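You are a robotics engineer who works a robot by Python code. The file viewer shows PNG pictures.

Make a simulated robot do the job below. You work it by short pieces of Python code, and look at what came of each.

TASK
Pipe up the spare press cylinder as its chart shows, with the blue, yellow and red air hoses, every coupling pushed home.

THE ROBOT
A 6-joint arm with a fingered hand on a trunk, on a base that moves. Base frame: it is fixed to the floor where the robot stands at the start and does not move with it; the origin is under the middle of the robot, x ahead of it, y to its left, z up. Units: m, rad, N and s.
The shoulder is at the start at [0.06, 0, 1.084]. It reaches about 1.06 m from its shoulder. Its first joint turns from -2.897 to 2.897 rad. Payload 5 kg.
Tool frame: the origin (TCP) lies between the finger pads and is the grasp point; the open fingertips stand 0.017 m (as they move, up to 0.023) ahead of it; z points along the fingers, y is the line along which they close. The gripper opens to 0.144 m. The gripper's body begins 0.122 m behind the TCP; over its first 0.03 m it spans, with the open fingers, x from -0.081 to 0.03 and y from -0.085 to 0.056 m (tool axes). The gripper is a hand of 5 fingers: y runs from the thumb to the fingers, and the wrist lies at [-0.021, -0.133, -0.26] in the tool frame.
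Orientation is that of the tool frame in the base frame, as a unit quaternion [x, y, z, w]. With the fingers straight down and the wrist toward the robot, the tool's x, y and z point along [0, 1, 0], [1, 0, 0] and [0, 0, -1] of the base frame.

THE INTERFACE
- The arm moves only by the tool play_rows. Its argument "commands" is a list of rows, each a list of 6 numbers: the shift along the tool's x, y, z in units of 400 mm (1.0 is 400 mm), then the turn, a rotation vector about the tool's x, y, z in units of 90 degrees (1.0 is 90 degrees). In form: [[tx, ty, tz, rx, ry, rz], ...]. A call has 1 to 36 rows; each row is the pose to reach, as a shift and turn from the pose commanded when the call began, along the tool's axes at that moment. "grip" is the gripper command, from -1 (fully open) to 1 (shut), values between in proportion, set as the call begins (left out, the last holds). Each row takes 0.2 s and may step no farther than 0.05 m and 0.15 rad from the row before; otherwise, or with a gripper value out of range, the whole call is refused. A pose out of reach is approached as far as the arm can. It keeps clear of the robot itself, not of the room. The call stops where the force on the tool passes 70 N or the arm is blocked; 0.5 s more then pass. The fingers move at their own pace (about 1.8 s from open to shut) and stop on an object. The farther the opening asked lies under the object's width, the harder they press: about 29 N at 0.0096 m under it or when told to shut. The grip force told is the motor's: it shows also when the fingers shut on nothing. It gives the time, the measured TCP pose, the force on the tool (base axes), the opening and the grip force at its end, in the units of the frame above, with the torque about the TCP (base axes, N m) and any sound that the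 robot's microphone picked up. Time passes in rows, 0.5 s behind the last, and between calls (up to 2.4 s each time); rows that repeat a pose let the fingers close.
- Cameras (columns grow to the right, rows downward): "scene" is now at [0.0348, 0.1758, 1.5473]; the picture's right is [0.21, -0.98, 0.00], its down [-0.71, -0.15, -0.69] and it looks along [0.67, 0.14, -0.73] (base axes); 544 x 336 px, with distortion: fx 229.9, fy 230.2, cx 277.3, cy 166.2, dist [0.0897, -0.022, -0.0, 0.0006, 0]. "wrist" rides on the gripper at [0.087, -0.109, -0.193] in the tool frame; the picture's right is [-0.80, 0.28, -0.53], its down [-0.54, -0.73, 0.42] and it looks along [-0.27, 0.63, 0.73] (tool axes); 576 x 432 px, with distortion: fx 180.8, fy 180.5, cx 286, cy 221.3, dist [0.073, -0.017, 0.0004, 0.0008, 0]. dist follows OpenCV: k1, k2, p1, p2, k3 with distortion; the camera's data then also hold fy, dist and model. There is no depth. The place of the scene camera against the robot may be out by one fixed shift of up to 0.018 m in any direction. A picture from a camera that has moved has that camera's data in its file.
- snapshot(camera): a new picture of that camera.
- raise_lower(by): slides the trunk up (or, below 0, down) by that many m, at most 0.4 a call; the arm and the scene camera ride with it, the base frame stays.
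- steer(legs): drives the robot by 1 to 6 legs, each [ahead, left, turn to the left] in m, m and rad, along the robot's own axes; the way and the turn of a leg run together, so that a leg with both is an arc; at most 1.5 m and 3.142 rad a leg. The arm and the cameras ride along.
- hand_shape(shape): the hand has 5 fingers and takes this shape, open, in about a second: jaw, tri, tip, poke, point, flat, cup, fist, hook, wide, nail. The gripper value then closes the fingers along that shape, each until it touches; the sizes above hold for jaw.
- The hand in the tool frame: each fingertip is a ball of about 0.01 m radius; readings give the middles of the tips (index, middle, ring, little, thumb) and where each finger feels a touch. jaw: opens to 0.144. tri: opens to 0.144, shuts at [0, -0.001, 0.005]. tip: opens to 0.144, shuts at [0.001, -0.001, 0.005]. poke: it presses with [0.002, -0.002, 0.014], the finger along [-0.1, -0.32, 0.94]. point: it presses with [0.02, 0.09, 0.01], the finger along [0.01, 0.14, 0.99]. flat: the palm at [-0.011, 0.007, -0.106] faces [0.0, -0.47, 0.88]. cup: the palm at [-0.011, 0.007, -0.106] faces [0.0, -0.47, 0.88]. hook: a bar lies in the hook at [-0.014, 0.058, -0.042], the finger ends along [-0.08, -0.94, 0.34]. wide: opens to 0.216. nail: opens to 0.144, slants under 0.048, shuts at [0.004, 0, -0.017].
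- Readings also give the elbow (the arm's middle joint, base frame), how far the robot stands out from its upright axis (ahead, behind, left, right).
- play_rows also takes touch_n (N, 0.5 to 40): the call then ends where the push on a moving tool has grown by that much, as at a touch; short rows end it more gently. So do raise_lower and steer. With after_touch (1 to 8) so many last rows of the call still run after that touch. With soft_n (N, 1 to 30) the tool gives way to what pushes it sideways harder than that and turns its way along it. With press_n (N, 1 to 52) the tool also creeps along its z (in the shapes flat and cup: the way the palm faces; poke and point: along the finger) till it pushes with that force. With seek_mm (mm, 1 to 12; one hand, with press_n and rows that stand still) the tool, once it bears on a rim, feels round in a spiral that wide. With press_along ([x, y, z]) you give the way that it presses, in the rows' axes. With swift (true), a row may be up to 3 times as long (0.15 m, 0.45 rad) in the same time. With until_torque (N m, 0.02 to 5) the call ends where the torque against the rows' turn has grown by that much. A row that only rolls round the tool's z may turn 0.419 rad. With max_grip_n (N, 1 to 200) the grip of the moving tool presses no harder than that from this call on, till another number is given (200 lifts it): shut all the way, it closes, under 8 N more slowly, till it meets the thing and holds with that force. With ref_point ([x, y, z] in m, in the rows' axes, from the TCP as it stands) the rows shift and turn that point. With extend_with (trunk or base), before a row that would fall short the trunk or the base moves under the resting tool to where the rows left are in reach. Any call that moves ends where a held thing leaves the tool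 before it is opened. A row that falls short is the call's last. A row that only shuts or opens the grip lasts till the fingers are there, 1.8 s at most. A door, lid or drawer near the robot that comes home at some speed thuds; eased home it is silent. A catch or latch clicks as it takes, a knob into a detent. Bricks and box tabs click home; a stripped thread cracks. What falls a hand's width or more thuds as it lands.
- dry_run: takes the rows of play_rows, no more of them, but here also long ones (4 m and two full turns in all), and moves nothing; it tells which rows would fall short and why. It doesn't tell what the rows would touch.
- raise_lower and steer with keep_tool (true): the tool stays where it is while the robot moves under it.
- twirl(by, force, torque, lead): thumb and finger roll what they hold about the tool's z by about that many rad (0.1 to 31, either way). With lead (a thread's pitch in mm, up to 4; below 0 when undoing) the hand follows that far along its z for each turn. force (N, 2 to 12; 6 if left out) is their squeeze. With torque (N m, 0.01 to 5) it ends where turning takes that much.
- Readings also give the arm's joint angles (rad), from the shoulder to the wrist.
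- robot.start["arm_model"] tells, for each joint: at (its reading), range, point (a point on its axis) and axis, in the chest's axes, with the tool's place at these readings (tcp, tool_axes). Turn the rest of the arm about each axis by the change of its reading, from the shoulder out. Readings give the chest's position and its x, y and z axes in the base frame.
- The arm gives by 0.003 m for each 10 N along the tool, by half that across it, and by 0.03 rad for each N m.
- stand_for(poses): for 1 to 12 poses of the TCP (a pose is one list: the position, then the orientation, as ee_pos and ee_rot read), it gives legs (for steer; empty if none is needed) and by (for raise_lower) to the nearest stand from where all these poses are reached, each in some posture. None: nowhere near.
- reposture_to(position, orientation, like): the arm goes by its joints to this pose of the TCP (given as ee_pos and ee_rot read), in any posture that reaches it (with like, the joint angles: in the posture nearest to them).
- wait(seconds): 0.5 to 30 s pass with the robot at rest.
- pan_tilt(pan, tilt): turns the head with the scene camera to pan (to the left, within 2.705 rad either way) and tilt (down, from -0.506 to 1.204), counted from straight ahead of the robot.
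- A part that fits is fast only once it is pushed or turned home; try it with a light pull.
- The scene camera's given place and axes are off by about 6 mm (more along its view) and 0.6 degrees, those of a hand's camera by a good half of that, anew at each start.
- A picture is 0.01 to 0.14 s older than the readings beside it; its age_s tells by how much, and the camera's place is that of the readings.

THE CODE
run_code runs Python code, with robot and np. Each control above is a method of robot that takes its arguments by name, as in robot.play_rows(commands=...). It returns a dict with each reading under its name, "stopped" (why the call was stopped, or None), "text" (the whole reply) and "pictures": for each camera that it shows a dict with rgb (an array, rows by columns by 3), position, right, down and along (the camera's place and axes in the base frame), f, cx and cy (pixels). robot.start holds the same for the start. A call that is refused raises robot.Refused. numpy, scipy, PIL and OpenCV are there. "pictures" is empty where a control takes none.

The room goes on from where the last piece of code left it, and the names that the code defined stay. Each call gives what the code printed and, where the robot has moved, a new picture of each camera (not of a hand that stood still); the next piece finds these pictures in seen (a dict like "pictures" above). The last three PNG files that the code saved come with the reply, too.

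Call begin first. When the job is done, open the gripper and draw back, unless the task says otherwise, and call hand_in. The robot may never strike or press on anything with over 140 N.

Request:
begin()

```text
The code runs in /workdir/runs/start0.
time: 0.0
ee_pos: [0.4925, -0.1742, 1.0887]
ee_rot: [0.707, 0.707, 0.001, 0.0]
wrist_force: [0.1, 0.1, -0.7]
ft_torque: [-0.04, 0.03, -0.04]
finger_gap: 0.1434
finger_force: 0.0
shape: jaw
fingertips: [[0.0088, 0.0812, 0.0056], [-0.0159, 0.0811, 0.0061], [-0.0395, 0.0827, 0.0002], [-0.0607, 0.0803, -0.027], [-0.0003, -0.0827, 0.0037]]
joint angles: [0.581, -0.239, 0.0, 2.117, 0.262, 0.892, -1.089]
elbow: [0.0244, 0.0224, 1.4336]
trunk travel left (down, up): [-0.493, 0.097]
robot x, y, heading: [0.0004, 0.0002, 0.001]
stands out: [0.6, 0.319, 0.319, 0.319]
chest position: [0.0008, 0.0004, 1.0831]
chest axes: [[1.0, 0.0, -0.0003], [0.0, 1.0, 0.0], [0.0003, 0.0, 1.0]]
head pan, tilt: [0.208, 0.815]
at 0 s; pictures: scene, wrist
```

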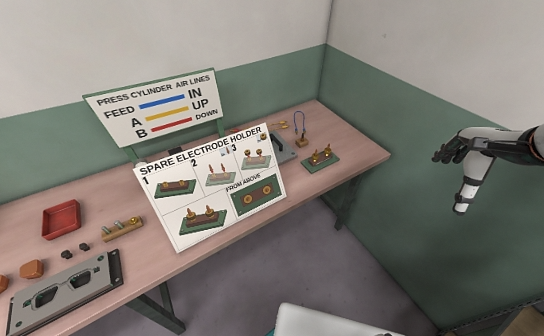

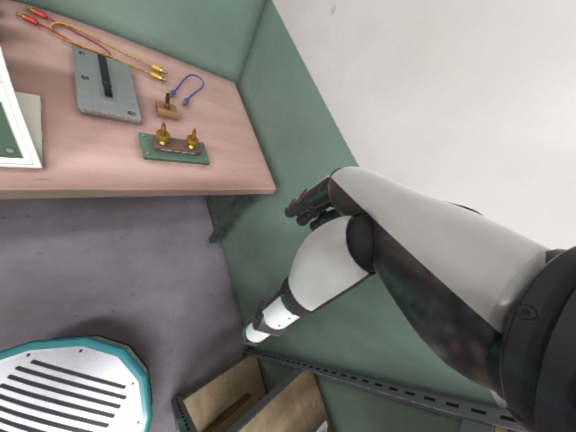

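```python
from PIL import Image
import cv2
def save(img,name,s=2,crop=None):
    a=img['rgb'] if isinstance(img,dict) else img
    if crop: a=a[crop[1]:crop[3],crop[0]:crop[2]]
    Image.fromarray(np.asarray(a)).resize((int(a.shape[1]*s),int(a.shape[0]*s)),Image.LANCZOS).save(name)
st=robot.start
for k,v in st.items():
    if k!='pictures': print(k,':',v)
for c,p in st['pictures'].items():
    print(c,{k:v for k,v in p.items() if k!='rgb'})
save(st['pictures']['scene'],'a.png',3)
save(st['pictures']['wrist'],'b.png',2.5)
```

```text
stopped : None
text : time: 0.0
ee_pos: [0.4925, -0.1742, 1.0887]
ee_rot: [0.707, 0.707, 0.001, 0.0]
wrist_force: [0.1, 0.1, -0.7]
ft_torque: [-0.04, 0.03, -0.04]
finger_gap: 0.1434
finger_force: 0.0
shape: jaw
fingertips: [[0.0088, 0.0812, 0.0056], [-0.0159, 0.0811, 0.0061], [-0.0395, 0.0827, 0.0002], [-0.0607, 0.0803, -0.027], [-0.0003, -0.0827, 0.0037]]
joint angles: [0.581, -0.239, 0.0, 2.117, 0.262, 0.892, -1.089]
elbow: [0.0244, 0.0224, 1.4336]
trunk travel left (down, up): [-0.493, 0.097]
robot x, y, heading: [0.0004, 0.0002, 0.001]
stands out: [0.6, 0.319, 0.319, 0.319]
chest position: [0.0008, 0.0004, 1.0831]
chest axes: [[1.0, 0.0, -0.0003], [0.0, 1.0, 0.0], [0.0003, 0.0, 1.0]]
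head pan, tilt: [0.208, 0.815]
time : 0.0
ee_pos : [0.4925, -0.1742, 1.0887]
ee_rot : [0.707, 0.707, 0.001, 0.0]
wrist_force : [0.1, 0.1, -0.7]
ft_torque : [-0.04, 0.03, -0.04]
finger_gap : 0.1434
finger_force : 0.0
shape : jaw
fingertips : [[0.0088, 0.0812, 0.0056], [-0.0159, 0.0811, 0.0061], [-0.0395, 0.0827, 0.0002], [-0.0607, 0.0803, -0.027], [-0.0003, -0.0827, 0.0037]]
joint angles : [0.581, -0.239, 0.0, 2.117, 0.262, 0.892, -1.089]
elbow : [0.0244, 0.0224, 1.4336]
trunk travel left (down, up) : [-0.493, 0.097]
robot x, y, heading : [0.0004, 0.0002, 0.001]
stands out : [0.6, 0.319, 0.319, 0.319]
chest position : [0.0008, 0.0004, 1.0831]
chest axes : [[1.0, 0.0, -0.0003], [0.0, 1.0, 0.0], [0.0003, 0.0, 1.0]]
head pan, tilt : [0.208, 0.815]
arm_model : {'at': [0.58085, -0.23981, 0.0, 2.11708, 0.26162, 0.89239, -1.08996], 'range': [[-2.86234, 2.86234], [-1.46608, 2.05949], [0.0, 0.0], [0.03491, 2.56563], [-2.86234, 2.86234], [-2.86234, 2.86234], [-3.00197, 3.00197]], 'point': [[0.0597, 0.0, -0.1714], [0.0596, 0.0, 0.0003], [0.0385, 0.0138, 0.1033], [0.0211, 0.0252, 0.3532], [0.1356, -0.05, 0.3509], [0.358, -0.1959, 0.2668], [0.4001, -0.1959, 0.2109]], 'axis': [[0.0003, 0.0, -1.0], [0.5488, 0.836, 0.0002], [0.0, 0.0, 0.0], [0.5488, 0.836, 0.0002], [0.7971, -0.5232, -0.3015], [0.9141, 0.4005, 0.0629], [0.6021, 0.0, -0.7984]], 'slides': [False, False, False, False, False, False, False], 'tcp': [0.4914, -0.1746, 0.0066], 'tool_axes': [[0.0001, 1.0, 0.0], [1.0, -0.0001, 0.0004], [0.0004, 0.0, -1.0]]}
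scene {'position': array([0.0348, 0.1758, 1.5473]), 'right': array([ 0.2064, -0.9785,  0.    ]), 'down': array([-0.7121, -0.1502, -0.6858]), 'along': array([ 0.6711,  0.1416, -0.7278]), 'f': 229.9, 'cx': 277.3, 'cy': 166.2, 'fy': 230.2, 'dist': array([ 0.0897, -0.022 , -0.    ,  0.0006,  0.    ]), 'model': 'radial', 'age_s': 0.016}
wrist {'position': array([ 0.3833, -0.0877,  1.2829]), 'right': array([ 0.2834, -0.7972,  0.533 ]), 'down': array([-0.7266, -0.5412, -0.4232]), 'along': array([ 0.6259, -0.2674, -0.7326]), 'f': 180.8, 'cx': 286.0, 'cy': 221.3, 'fy': 180.5, 'dist': array([ 0.073 , -0.017 ,  0.0004,  0.0008,  0.    ]), 'model': 'radial', 'age_s': 0.022}
at 0 s; pictures: a.png, b.png
```

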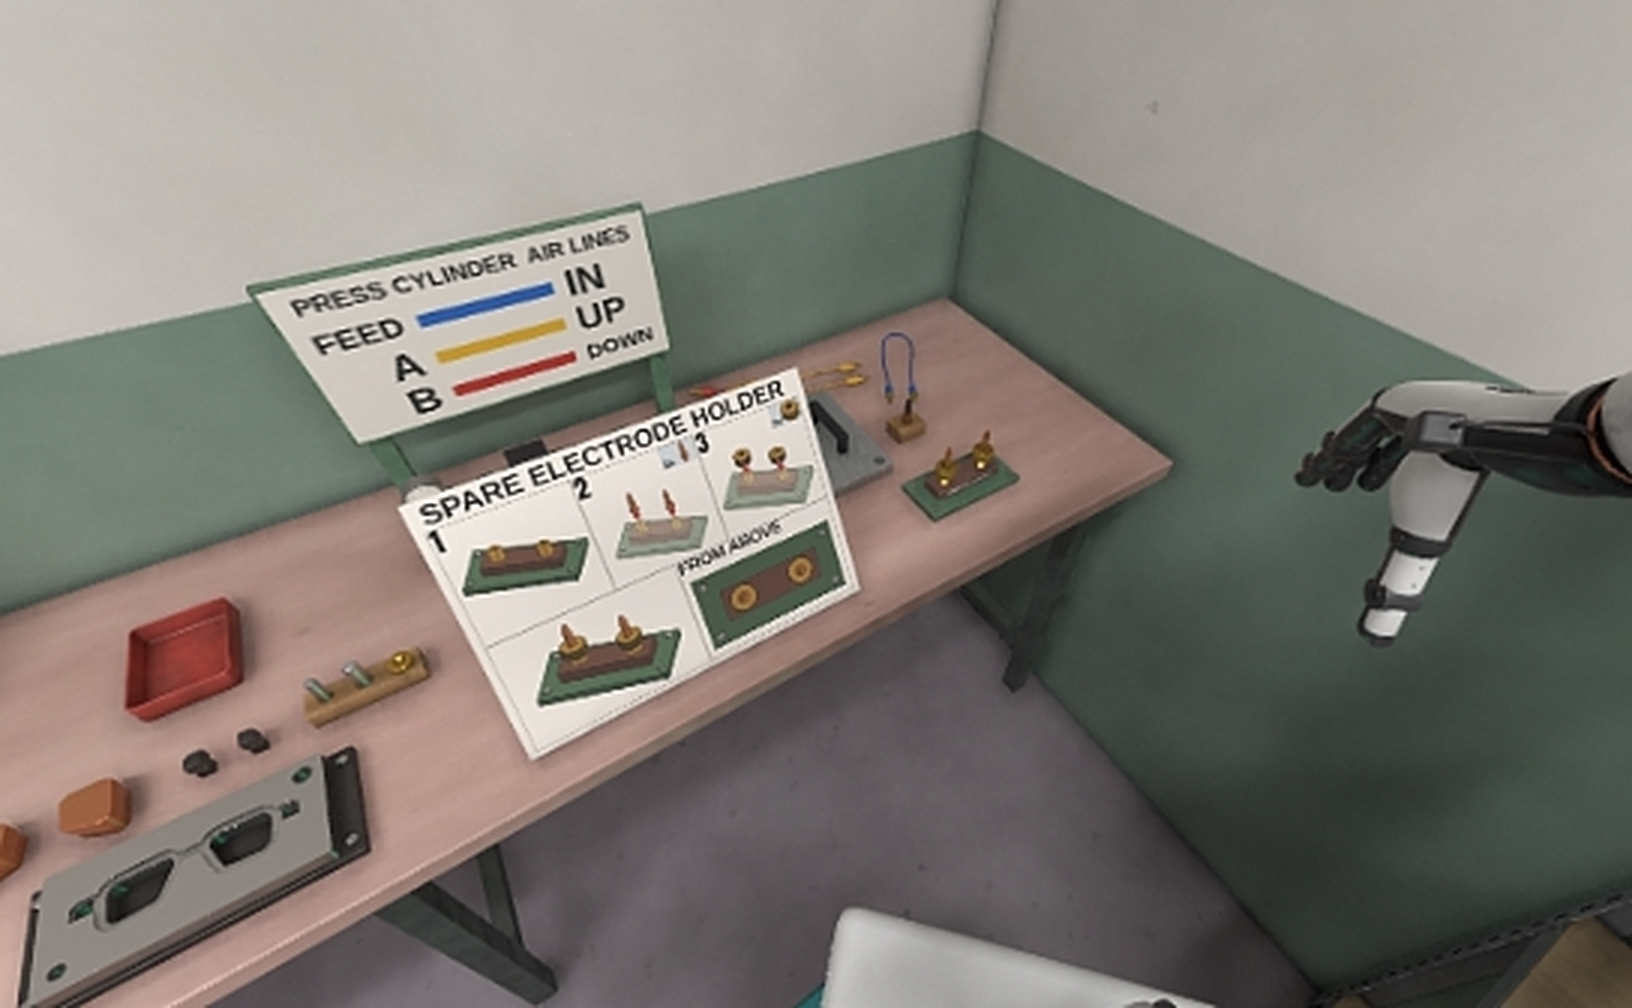

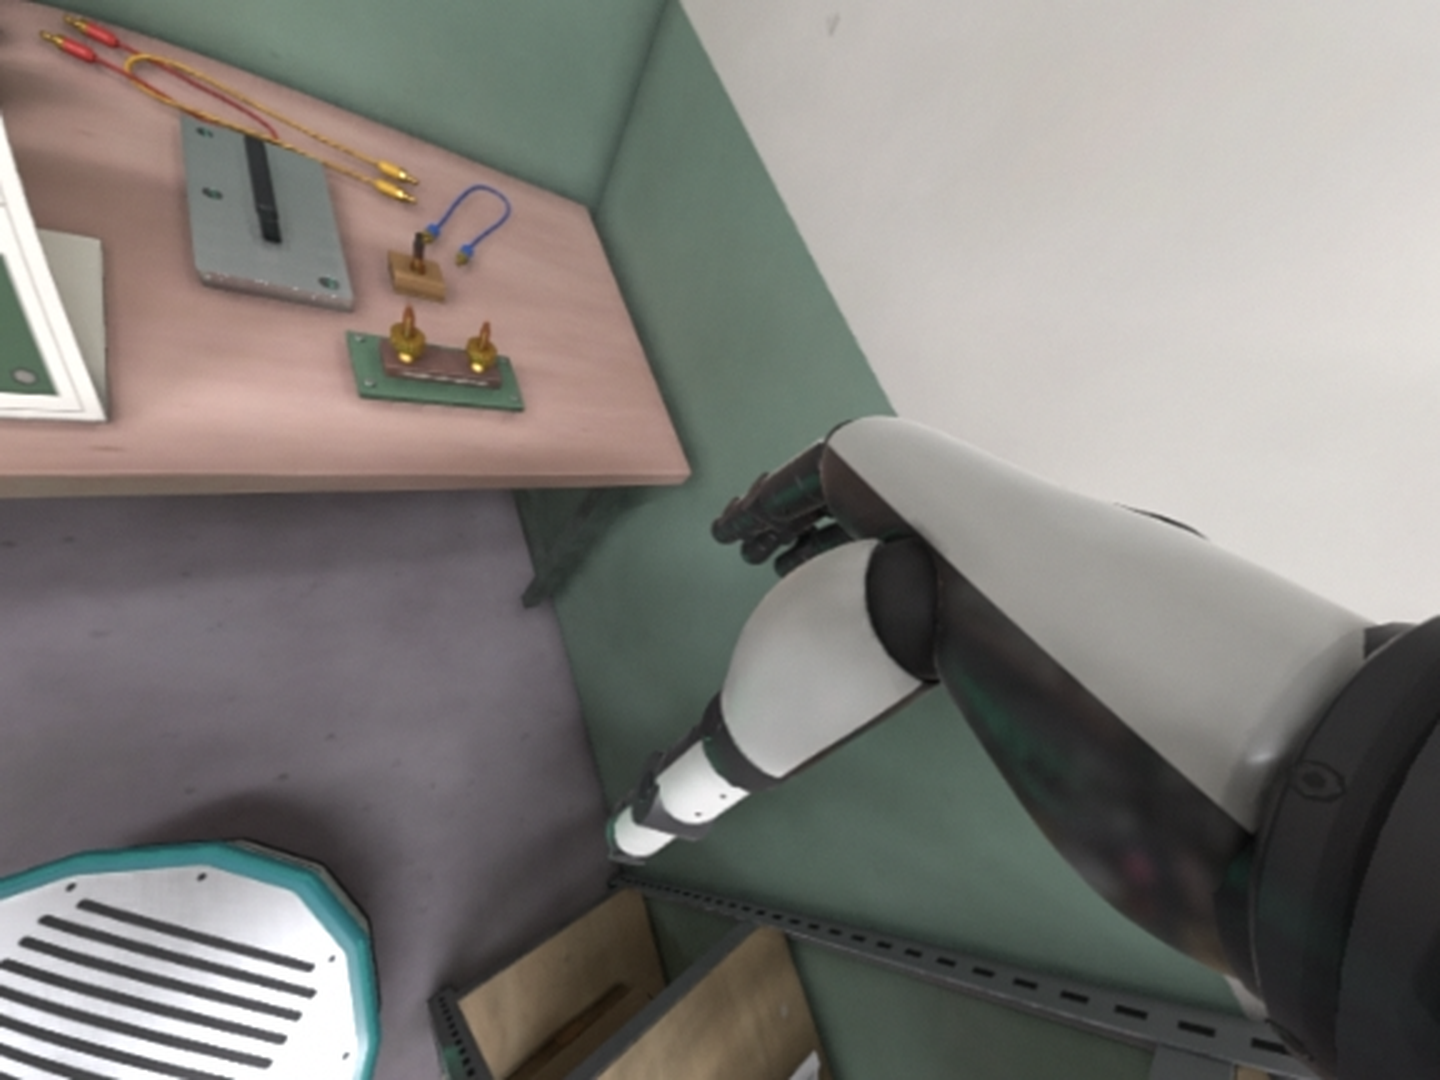

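```python
from scipy.spatial.transform import Rotation as R
from PIL import ImageDraw
np.set_printoptions(precision=4,suppress=True,linewidth=150)
def K(p): return np.array([[p['f'],0,p['cx']],[0,p.get('fy',p['f']),p['cy']],[0,0,1.]])
def Rm(p): return np.array([p['right'],p['down'],p['along']]).T
def ray(p,u,v):
    n=cv2.undistortPointsIter(np.array([[[u,v]]],float),K(p),np.array(p['dist'],float),None,None,(3,100,1e-9))[0,0]
    d=Rm(p)@np.array([n[0],n[1],1.]); return np.array(p['position']),d/np.linalg.norm(d)
def onz(p,u,v,z):
    o,d=ray(p,u,v); return o+d*(z-o[2])/d[2]
def proj(p,X):
    X=np.atleast_2d(np.array(X,float)); c=(X-p['position'])@Rm(p)
    uv,_=cv2.projectPoints(c,np.zeros(3),np.zeros(3),K(p),np.array(p['dist'],float)); return uv[:,0,:].squeeze()
def tri(obs):
    A=np.zeros((3,3));b=np.zeros(3);rs=[]
    for p,u,v in obs:
        o,d=ray(p,u,v);M=np.eye(3)-np.outer(d,d);A+=M;b+=M@o;rs.append((o,M))
    X=np.linalg.solve(A,b); return X,[float(np.linalg.norm(M@(X-o))) for o,M in rs]
def snap(c): return robot.snapshot(camera=c)['pictures'][c]
S0=st['pictures']['scene'];W0=st['pictures']['wrist']
print(tri([(S0,1172/3,463/3),(W0,690/2.5,474/2.5)]))
print(tri([(S0,946/3,298/3),(W0,588/2.5,207/2.5)]))
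print(tri([(S0,1019/3,478/3),(W0,524/2.5,408/2.5)]))
ims=[]
for pan,tilt in [(1.0,0.7),(2.0,0.7),(-1.0,0.7),(-2.2,0.7)]:
    robot.pan_tilt(pan=pan,tilt=tilt); ims.append(snap('scene'))
look=ims
save(np.vstack([np.hstack([ims[0]['rgb'],ims[1]['rgb']]),np.hstack([ims[2]['rgb'],ims[3]['rgb']])]),'a.png',1.5)
r=robot.pan_tilt(pan=0.2,tilt=0.75)
```

```text
(array([ 0.9227, -0.1811,  0.7822]), [0.001752399227883622, 0.0017523992278834569])
(array([1.312 , 0.2104, 0.8016]), [0.000816480315790421, 0.0008164803157905788])
(array([0.8202, 0.0515, 0.8009]), [0.0024541185821460787, 0.0024541185821460344])
at 11 s; pictures: scene, wrist, a.png
```

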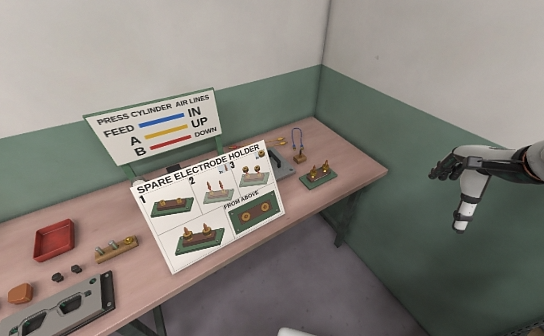

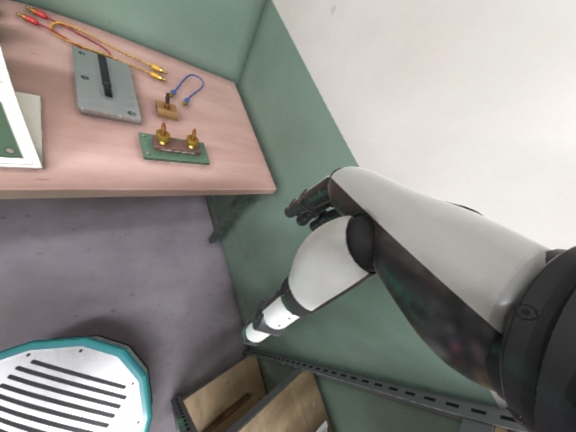

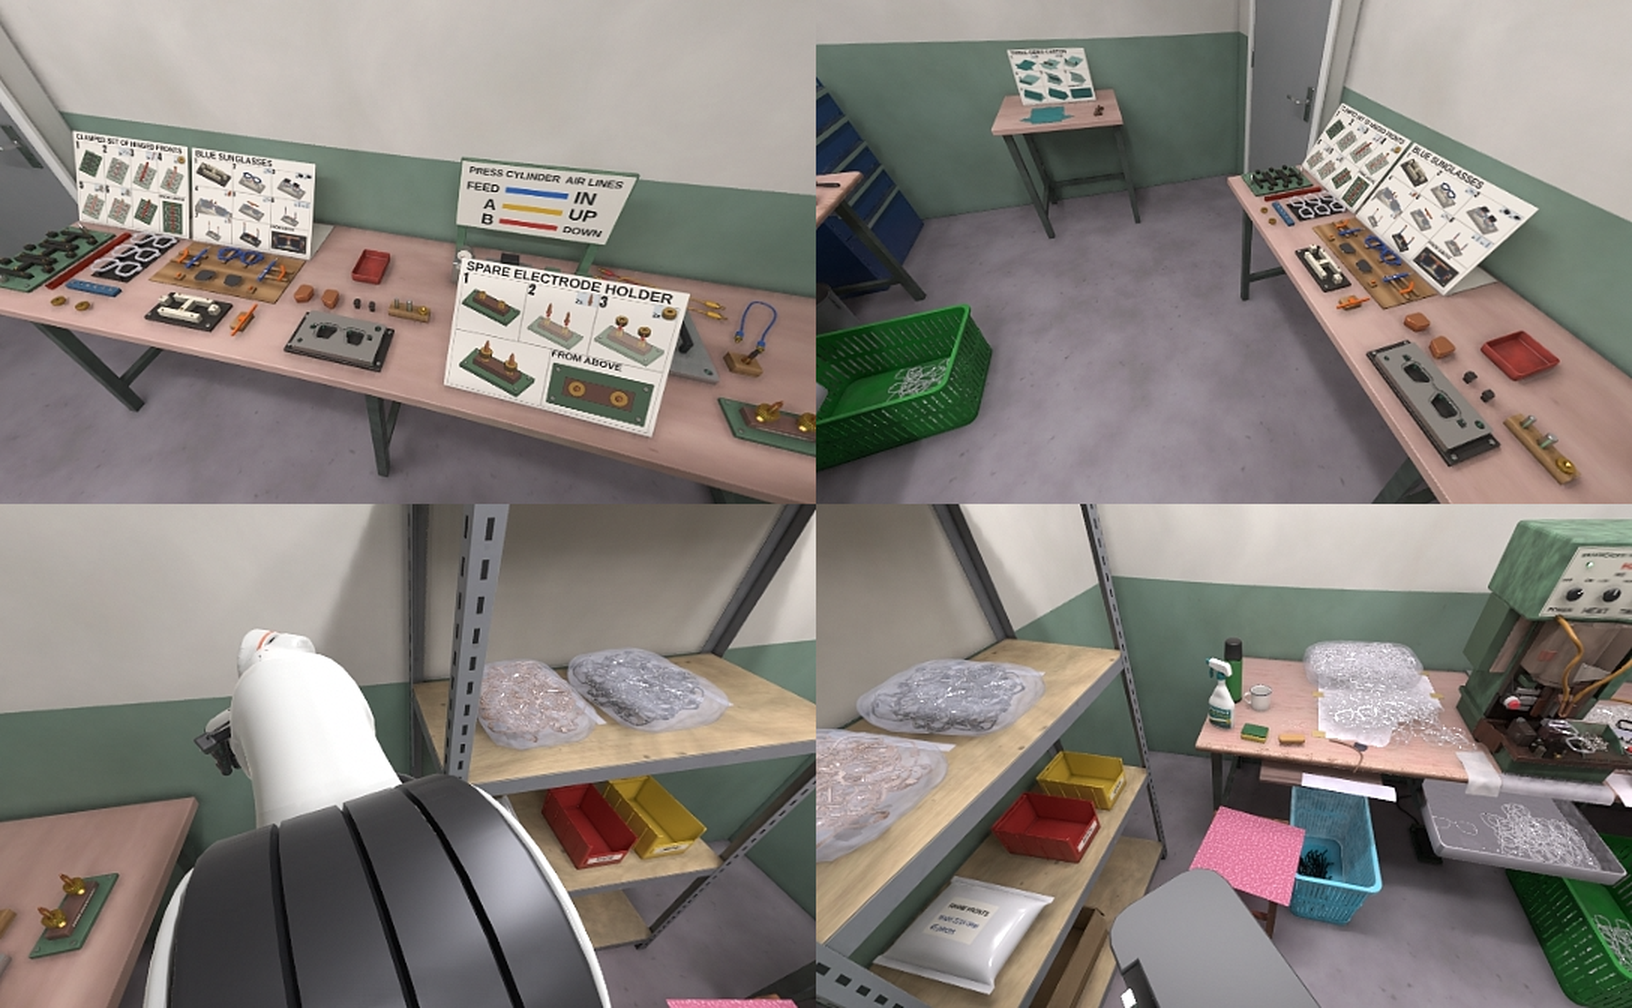

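```python
zt=0.79
for uv in [(1172,463),(946,298),(205,1003),(700,718),(0,612),(532,758),(858,590),(400,510),(797,367),(890,468),(885,400),(910,395),(860,368),(864,382)]:
    print(uv,onz(S0,uv[0]/3,uv[1]/3,zt))
L=look[0]
print('chart top L',tri([(S0,400/3,510/3),(L,463/1.5,257/1.5)]))
save(L,'a.png',5,(270,90,544,310))
r=robot.raise_lower(by=0.09);print(r['text'])
```

```text
(1172, 463) [ 0.9162 -0.1776  0.79  ]
(946, 298) [1.3334 0.2109 0.79  ]
(205, 1003) [0.0425 0.7264 0.79  ]
(700, 718) [0.3627 0.4002 0.79  ]
(0, 612) [0.3363 1.2812 0.79  ]
(532, 758) [0.2844 0.5639 0.79  ]
(858, 590) [0.5759 0.2543 0.79  ]
(400, 510) [0.5823 0.9288 0.79  ]
(797, 367) [1.0435 0.454  0.79  ]
(890, 468) [0.8166 0.2474 0.79  ]
(885, 400) [0.9823 0.2814 0.79  ]
(910, 395) [1.0048 0.2408 0.79  ]
(860, 368) [1.0643 0.3405 0.79  ]
(864, 382) [1.0249 0.3261 0.79  ]
chart top L (array([0.3937, 0.6689, 1.0521]), [0.0007257632307029838, 0.0007257632307026619])
time: 12.2
ee_pos: [0.4919, -0.1751, 1.1806]
ee_rot: [0.707, 0.707, 0.001, 0.0]
wrist_force: [0.3, -0.4, 0.4]
ft_torque: [0.03, -0.03, 0.01]
finger_gap: 0.1434
finger_force: 0.0
shape: jaw
fingertips: [[0.0088, 0.0812, 0.0056], [-0.0159, 0.0811, 0.0061], [-0.0395, 0.0827, 0.0002], [-0.0607, 0.0803, -0.027], [-0.0003, -0.0827, 0.0037]]
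joint angles: [0.581, -0.239, 0.0, 2.115, 0.262, 0.892, -1.089]
elbow: [0.0217, 0.026, 1.5257]
trunk travel left (down, up): [-0.583, 0.007]
robot x, y, heading: [0.0004, 0.0002, 0.001]
stands out: [0.6, 0.319, 0.319, 0.319]
chest position: [0.0006, -0.0007, 1.1731]
chest axes: [[1.0, 0.0, -0.0004], [0.0, 1.0, 0.0], [0.0004, 0.0, 1.0]]
head pan, tilt: [0.199, 0.75]
at 12 s; pictures: scene, wrist, a.png
```

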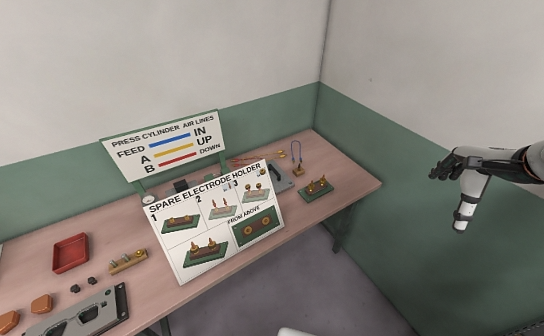

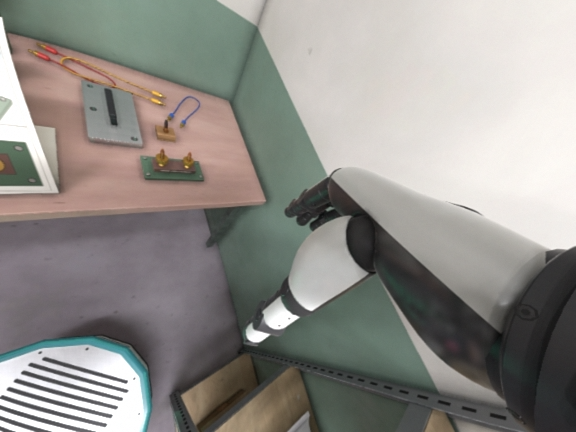

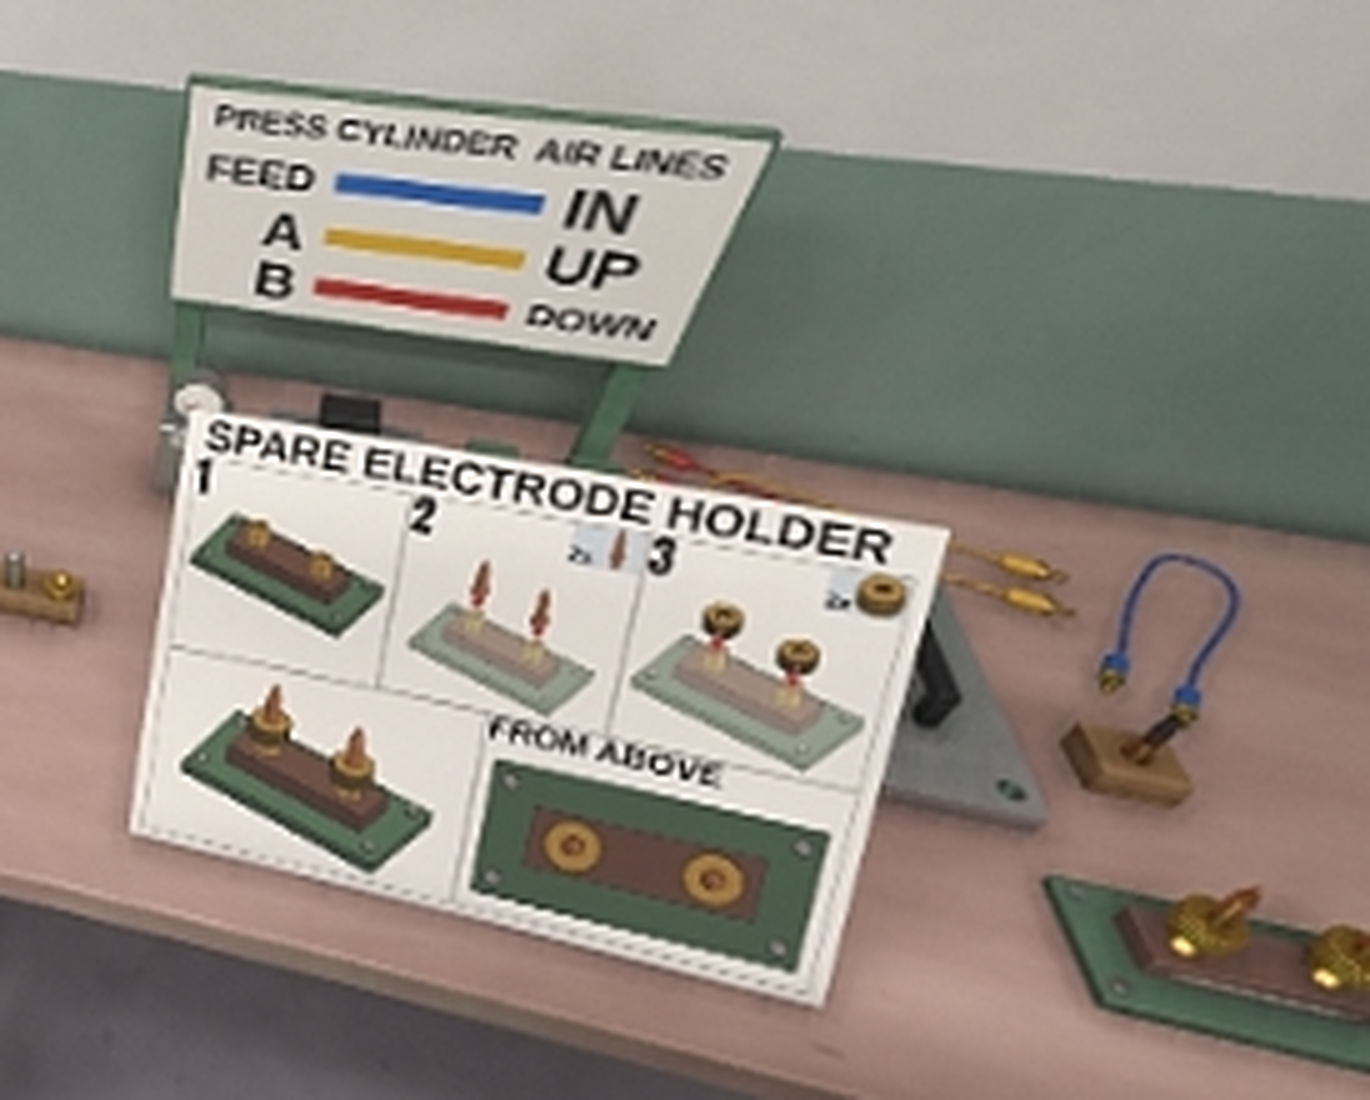

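```python
r=robot.steer(legs=[[0,0,0.768],[0.12,0,0]]);print(r['text'])
r=robot.pan_tilt(pan=-0.2,tilt=0.8)
s=snap('scene');S1=s;save(s,'a.png',4,(100,40,480,300))
```

```text
time: 15.8
ee_pos: [0.5614, 0.2982, 1.1794]
ee_rot: [0.391, 0.921, -0.001, 0.0]
wrist_force: [0.7, 0.7, 0.0]
ft_torque: [-0.05, 0.02, -0.01]
finger_gap: 0.1436
finger_force: 0.0
shape: jaw
fingertips: [[0.0088, 0.0812, 0.0056], [-0.0159, 0.0811, 0.0061], [-0.0395, 0.0827, 0.0002], [-0.0609, 0.081, -0.0274], [-0.0003, -0.0827, 0.0037]]
joint angles: [0.581, -0.239, 0.0, 2.115, 0.26, 0.894, -1.089]
elbow: [0.0822, 0.1188, 1.5273]
trunk travel left (down, up): [-0.582, 0.008]
robot x, y, heading: [0.0874, 0.0817, 0.766]
stands out: [0.6, 0.319, 0.319, 0.319]
chest position: [0.0835, 0.0826, 1.1731]
chest axes: [[0.7196, 0.6944, -0.0005], [-0.6944, 0.7196, 0.0], [0.0003, 0.0004, 1.0]]
head pan, tilt: [0.199, 0.75]
at 17 s; pictures: scene, wrist, a.png
```

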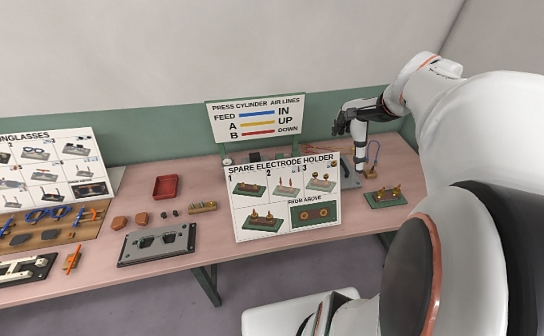

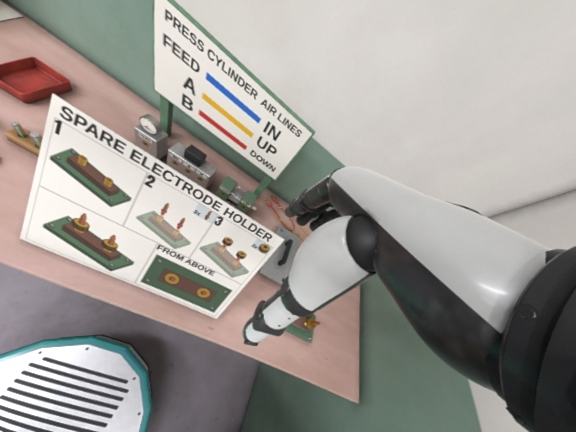

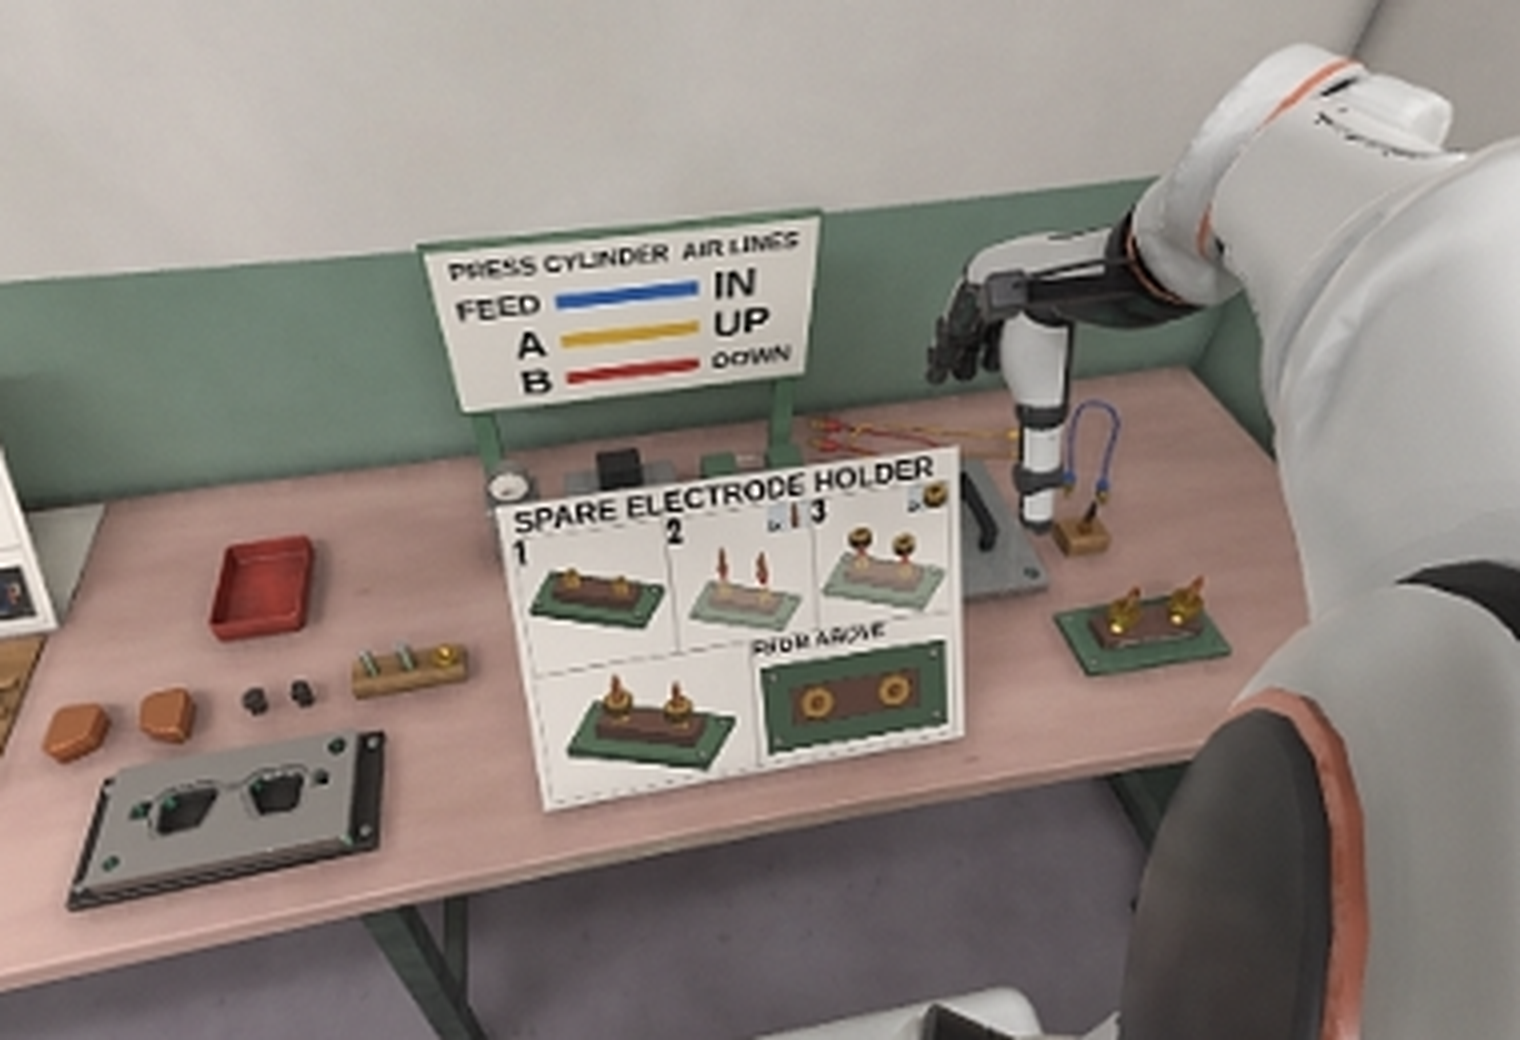

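```python
W1=seen['wrist']
save(W1,'a.png',6,(110,80,320,260))
TH=np.radians(44.0)
B=R.from_euler('z',TH).as_matrix()   # bench->base
def tb(X): return np.array(X)@B      # base->bench
def fb(X): return np.array(X)@B.T
def T(obs):
    X,e=tri(obs); return tb(X),np.round(e,4)
s=S1
def c4(u,v): return (100+u/4-0.375,40+v/4-0.375)
def c3(u,v): return (u/3-0.33,v/3-0.33)
print('airchart TL',T([(S1,*c4(418,246)),(S0,*c3(247,290))]))
print('airchart TR',T([(S1,*c4(822,211)),(S0,*c3(642,204)),(W1,315,132)]))
print('airchart BL',T([(S1,*c4(463,412)),(S0,*c3(358,443)),(W1,155,90)]))
print('airchart BR',T([(S1,*c4(806,374)),(S0,*c3(668,350)),(W1,274,180)]))
print('el TL',T([(S1,*c4(497,507)),(S0,*c3(400,510)),(W1,52,94)]))
print('el TR',T([(S1,*c4(958,447)),(S0,*c3(797,367)),(W1,284,239)]))
print('el BL',T([(S1,*c4(545,810)),(S0,*c3(532,758)),(W1,20,240)]))
print('el BR',T([(S1,*c4(964,737)),(S0,*c3(858,590)),(W1,217,318)]))
print('gauge',T([(S1,*c4(508,486)),(W1,149,124)]))
```

```text
airchart TL (array([1.0304, 0.2571, 1.153 ]), array([0.0001, 0.0001]))
airchart TR (array([ 1.0015, -0.1531,  1.1608]), array([0.0027, 0.0046, 0.0068]))
airchart BL (array([0.9793, 0.2463, 0.9711]), array([0.0073, 0.0052, 0.0122]))
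airchart BR (array([ 0.9564, -0.1383,  0.9847]), array([0.0053, 0.0035, 0.0084]))
el TL (array([0.7154, 0.2026, 1.0765]), array([0.0078, 0.0023, 0.01  ]))
el TR (array([ 0.6964, -0.1956,  1.0968]), array([0.0033, 0.0004, 0.003 ]))
el BL (array([0.5686, 0.2005, 0.8302]), array([0.008 , 0.0052, 0.0128]))
el BR (array([ 0.5689, -0.203 ,  0.829 ]), array([0.0026, 0.0027, 0.0053]))
gauge (array([0.904, 0.21 , 0.922]), array([0.0066, 0.0066]))
at 17 s; pictures: a.png
```

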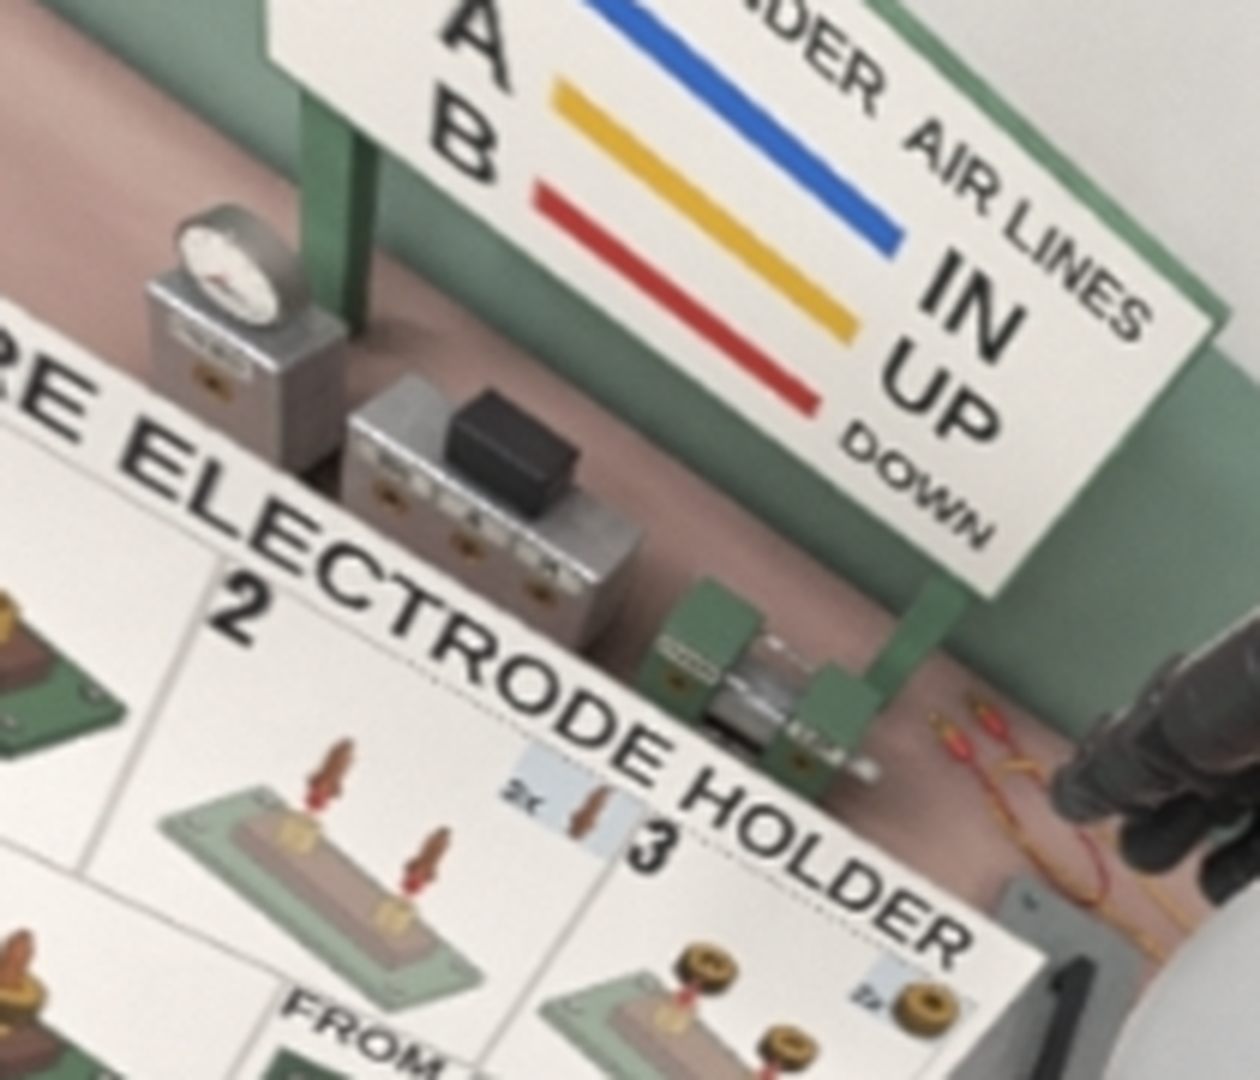

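```python
AM=st['arm_model']
q0=np.array(AM['at']);AP=np.array(AM['point']);AX=np.array(AM['axis']);QR=np.array(AM['range'])
T0=np.eye(4);T0[:3,:3]=np.array(AM['tool_axes']).T;T0[:3,3]=AM['tcp']
ACT=[0,1,3,4,5,6]
def fk(q):
    M=np.eye(4);pts=[];axs=[]
    for i in range(7):
        pts.append(M[:3,:3]@AP[i]+M[:3,3]);axs.append(M[:3,:3]@AX[i])
        if i==2: continue
        Rr=R.from_rotvec(AX[i]/np.linalg.norm(AX[i])*(q[i]-q0[i])).as_matrix()
        J=np.eye(4);J[:3,:3]=Rr;J[:3,3]=AP[i]-Rr@AP[i];M=M@J
    return M@T0,np.array(pts),np.array(axs)
LAST=[None];LOG=[]
def upd(r):
    LAST[0]=r;return r
def pose(r=None):
    r=r or LAST[0]
    return tb(r['ee_pos']),B.T@R.from_quat(r['ee_rot']).as_matrix()
def show(r=None):
    r=r or LAST[0];p,M=pose(r)
    print('t',r['time'],'p',p,'x',M[:,0].round(3),'y',M[:,1].round(3),'F',tb(r['wrist_force']).round(1),'Tq',tb(r['ft_torque']).round(2),'gap',r['finger_gap'],r['finger_force'],'q',np.array(r['joint angles']).round(2),'STOP' if r['stopped'] else '',r['stopped'] or '')
    for ln in r['text'].split('\n'):
        if any(w in ln.lower() for w in ['sound','click','thud','touch','short','heard']): print('   >',ln)
def rows_to(p0,M0,way,step=0.03,rstep=0.1):
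    rows=[];pa,Ma=p0,M0
    for pb,Mb in way:
        pb=np.array(pb,float)
        rv=R.from_matrix(Ma.T@Mb).as_rotvec()
        n=max(1,int(np.ceil(max(np.linalg.norm(pb-pa)/step,np.linalg.norm(rv)/rstep)-1e-6)))
        for k in range(1,n+1):
            p=pa+(pb-pa)*k/n;M=Ma@R.from_rotvec(rv*k/n).as_matrix()
            rows.append(list(M0.T@(p-p0)/0.4)+list(R.from_matrix(M0.T@M).as_rotvec()/(np.pi/2)))
        pa,Ma=pb,Mb
    return [[float(x) for x in r_] for r_ in rows]
def go(p=None,M=None,step=0.03,rstep=0.1,hold=1,quiet=False,**kw):
    p0,M0=pose();p=p0 if p is None else np.array(p,float);M=M0 if M is None else M
    rows=rows_to(p0,M0,[(p,M)],step,rstep)
    if len(rows)+hold>36:
        r=upd(robot.play_rows(commands=rows[:len(rows)//2 if len(rows)<70 else 34],**kw))
        if r['stopped']: show();return r
        return go(p,M,step,rstep,hold,quiet,**kw)
    r=upd(robot.play_rows(commands=rows+[rows[-1]]*hold,**kw))
    if not quiet or r['stopped']: show()
    return r
def rel(d,rv=(0,0,0),**kw):
    p0,M0=pose();return go(p0+np.array(d),R.from_rotvec(rv).as_matrix()@M0,**kw)
MD=np.array([[0,1,0],[1,0,0],[0,0,-1.]]).T
def ori(yaw=0,pitch=0,roll=0):
    # yaw about up; pitch about tool y; roll about tool x (deg)
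    return R.from_euler('z',yaw,degrees=True).as_matrix()@MD@R.from_euler('XY',[roll,pitch],degrees=True).as_matrix()
VIEWS=[]
def grab(r=None,tag=''):
    r=r or LAST[0]
    w=r['pictures'].get('wrist') if r.get('pictures') else None
    if w is None: w=snap('wrist')
    w=dict(w);w['p'],w['M']=pose(r);w['tag']=tag;VIEWS.append(w);return len(VIEWS)-1
r=upd(robot.steer(legs=[[0.08,0,0]]))
print(r.keys());show()
print(grab())
go([0.75,-0.2,1.2],ori(0));print(grab())
go([0.80,-0.08,1.22],ori(0));print(grab())
go([0.78,-0.42,1.12+0.08],ori(0));print(grab())
go([0.85,-0.45,1.05],ori(0));print(grab())
save(VIEWS[2],'a.png',2.5);save(VIEWS[3],'b.png',2.5);save(VIEWS[4],'c.png',2.5)
```

```text
dict_keys(['stopped', 'text', 'time', 'ee_pos', 'ee_rot', 'wrist_force', 'ft_torque', 'finger_gap', 'finger_force', 'shape', 'fingertips', 'joint angles', 'elbow', 'trunk travel left (down, up)', 'robot x, y, heading', 'stands out', 'chest position', 'chest axes', 'head pan, tilt', 'pictures'])
t 18.5 p [ 0.6908 -0.1754  1.1802] x [ 0.     1.    -0.001] y [ 1.    -0.    -0.002] F [ 0.3 -0.1 -1. ] Tq [0.01 0.04 0.02] gap 0.1436 0.0 q [ 0.58 -0.24  0.    2.12  0.26  0.89 -1.09]  
0
t 20.5 p [ 0.7499 -0.1999  1.2007] x [0. 1. 0.] y [ 1. -0.  0.] F [-0.5 -0.2  1.6] Tq [-0.02 -0.02 -0.02] gap 0.1436 0.1 q [ 0.56 -0.07  0.    1.9   0.22  0.93 -1.04]  
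1
t 22.1 p [ 0.7992 -0.0796  1.219 ] x [ 0.     1.    -0.003] y [ 1.    -0.    -0.001] F [-0.4  0.1 -0.1] Tq [0. 0. 0.] gap 0.1436 0.0 q [ 0.24 -0.08  0.    1.87 -0.01  0.86 -0.58]  
2
t 25.7 p [ 0.7803 -0.4172  1.1993] x [0.    1.    0.002] y [ 1.    -0.    -0.001] F [0.2 0.1 0.1] Tq [-0.    0.04  0.01] gap 0.1436 0.0 q [ 0.84  0.4   0.    1.33  0.22  1.21 -1.37]  
3
t 27.4 p [ 0.8482 -0.4503  1.0512] x [0.001 1.    0.003] y [ 1.    -0.001  0.001] F [0.2 0.5 1.1] Tq [ 0.01 -0.02  0.02] gap 0.1436 0.1 q [ 0.8   0.7   0.    1.23  0.37  0.98 -1.4 ]  
4
at 27 s; pictures: scene, wrist, a.png, b.png, c.png
```

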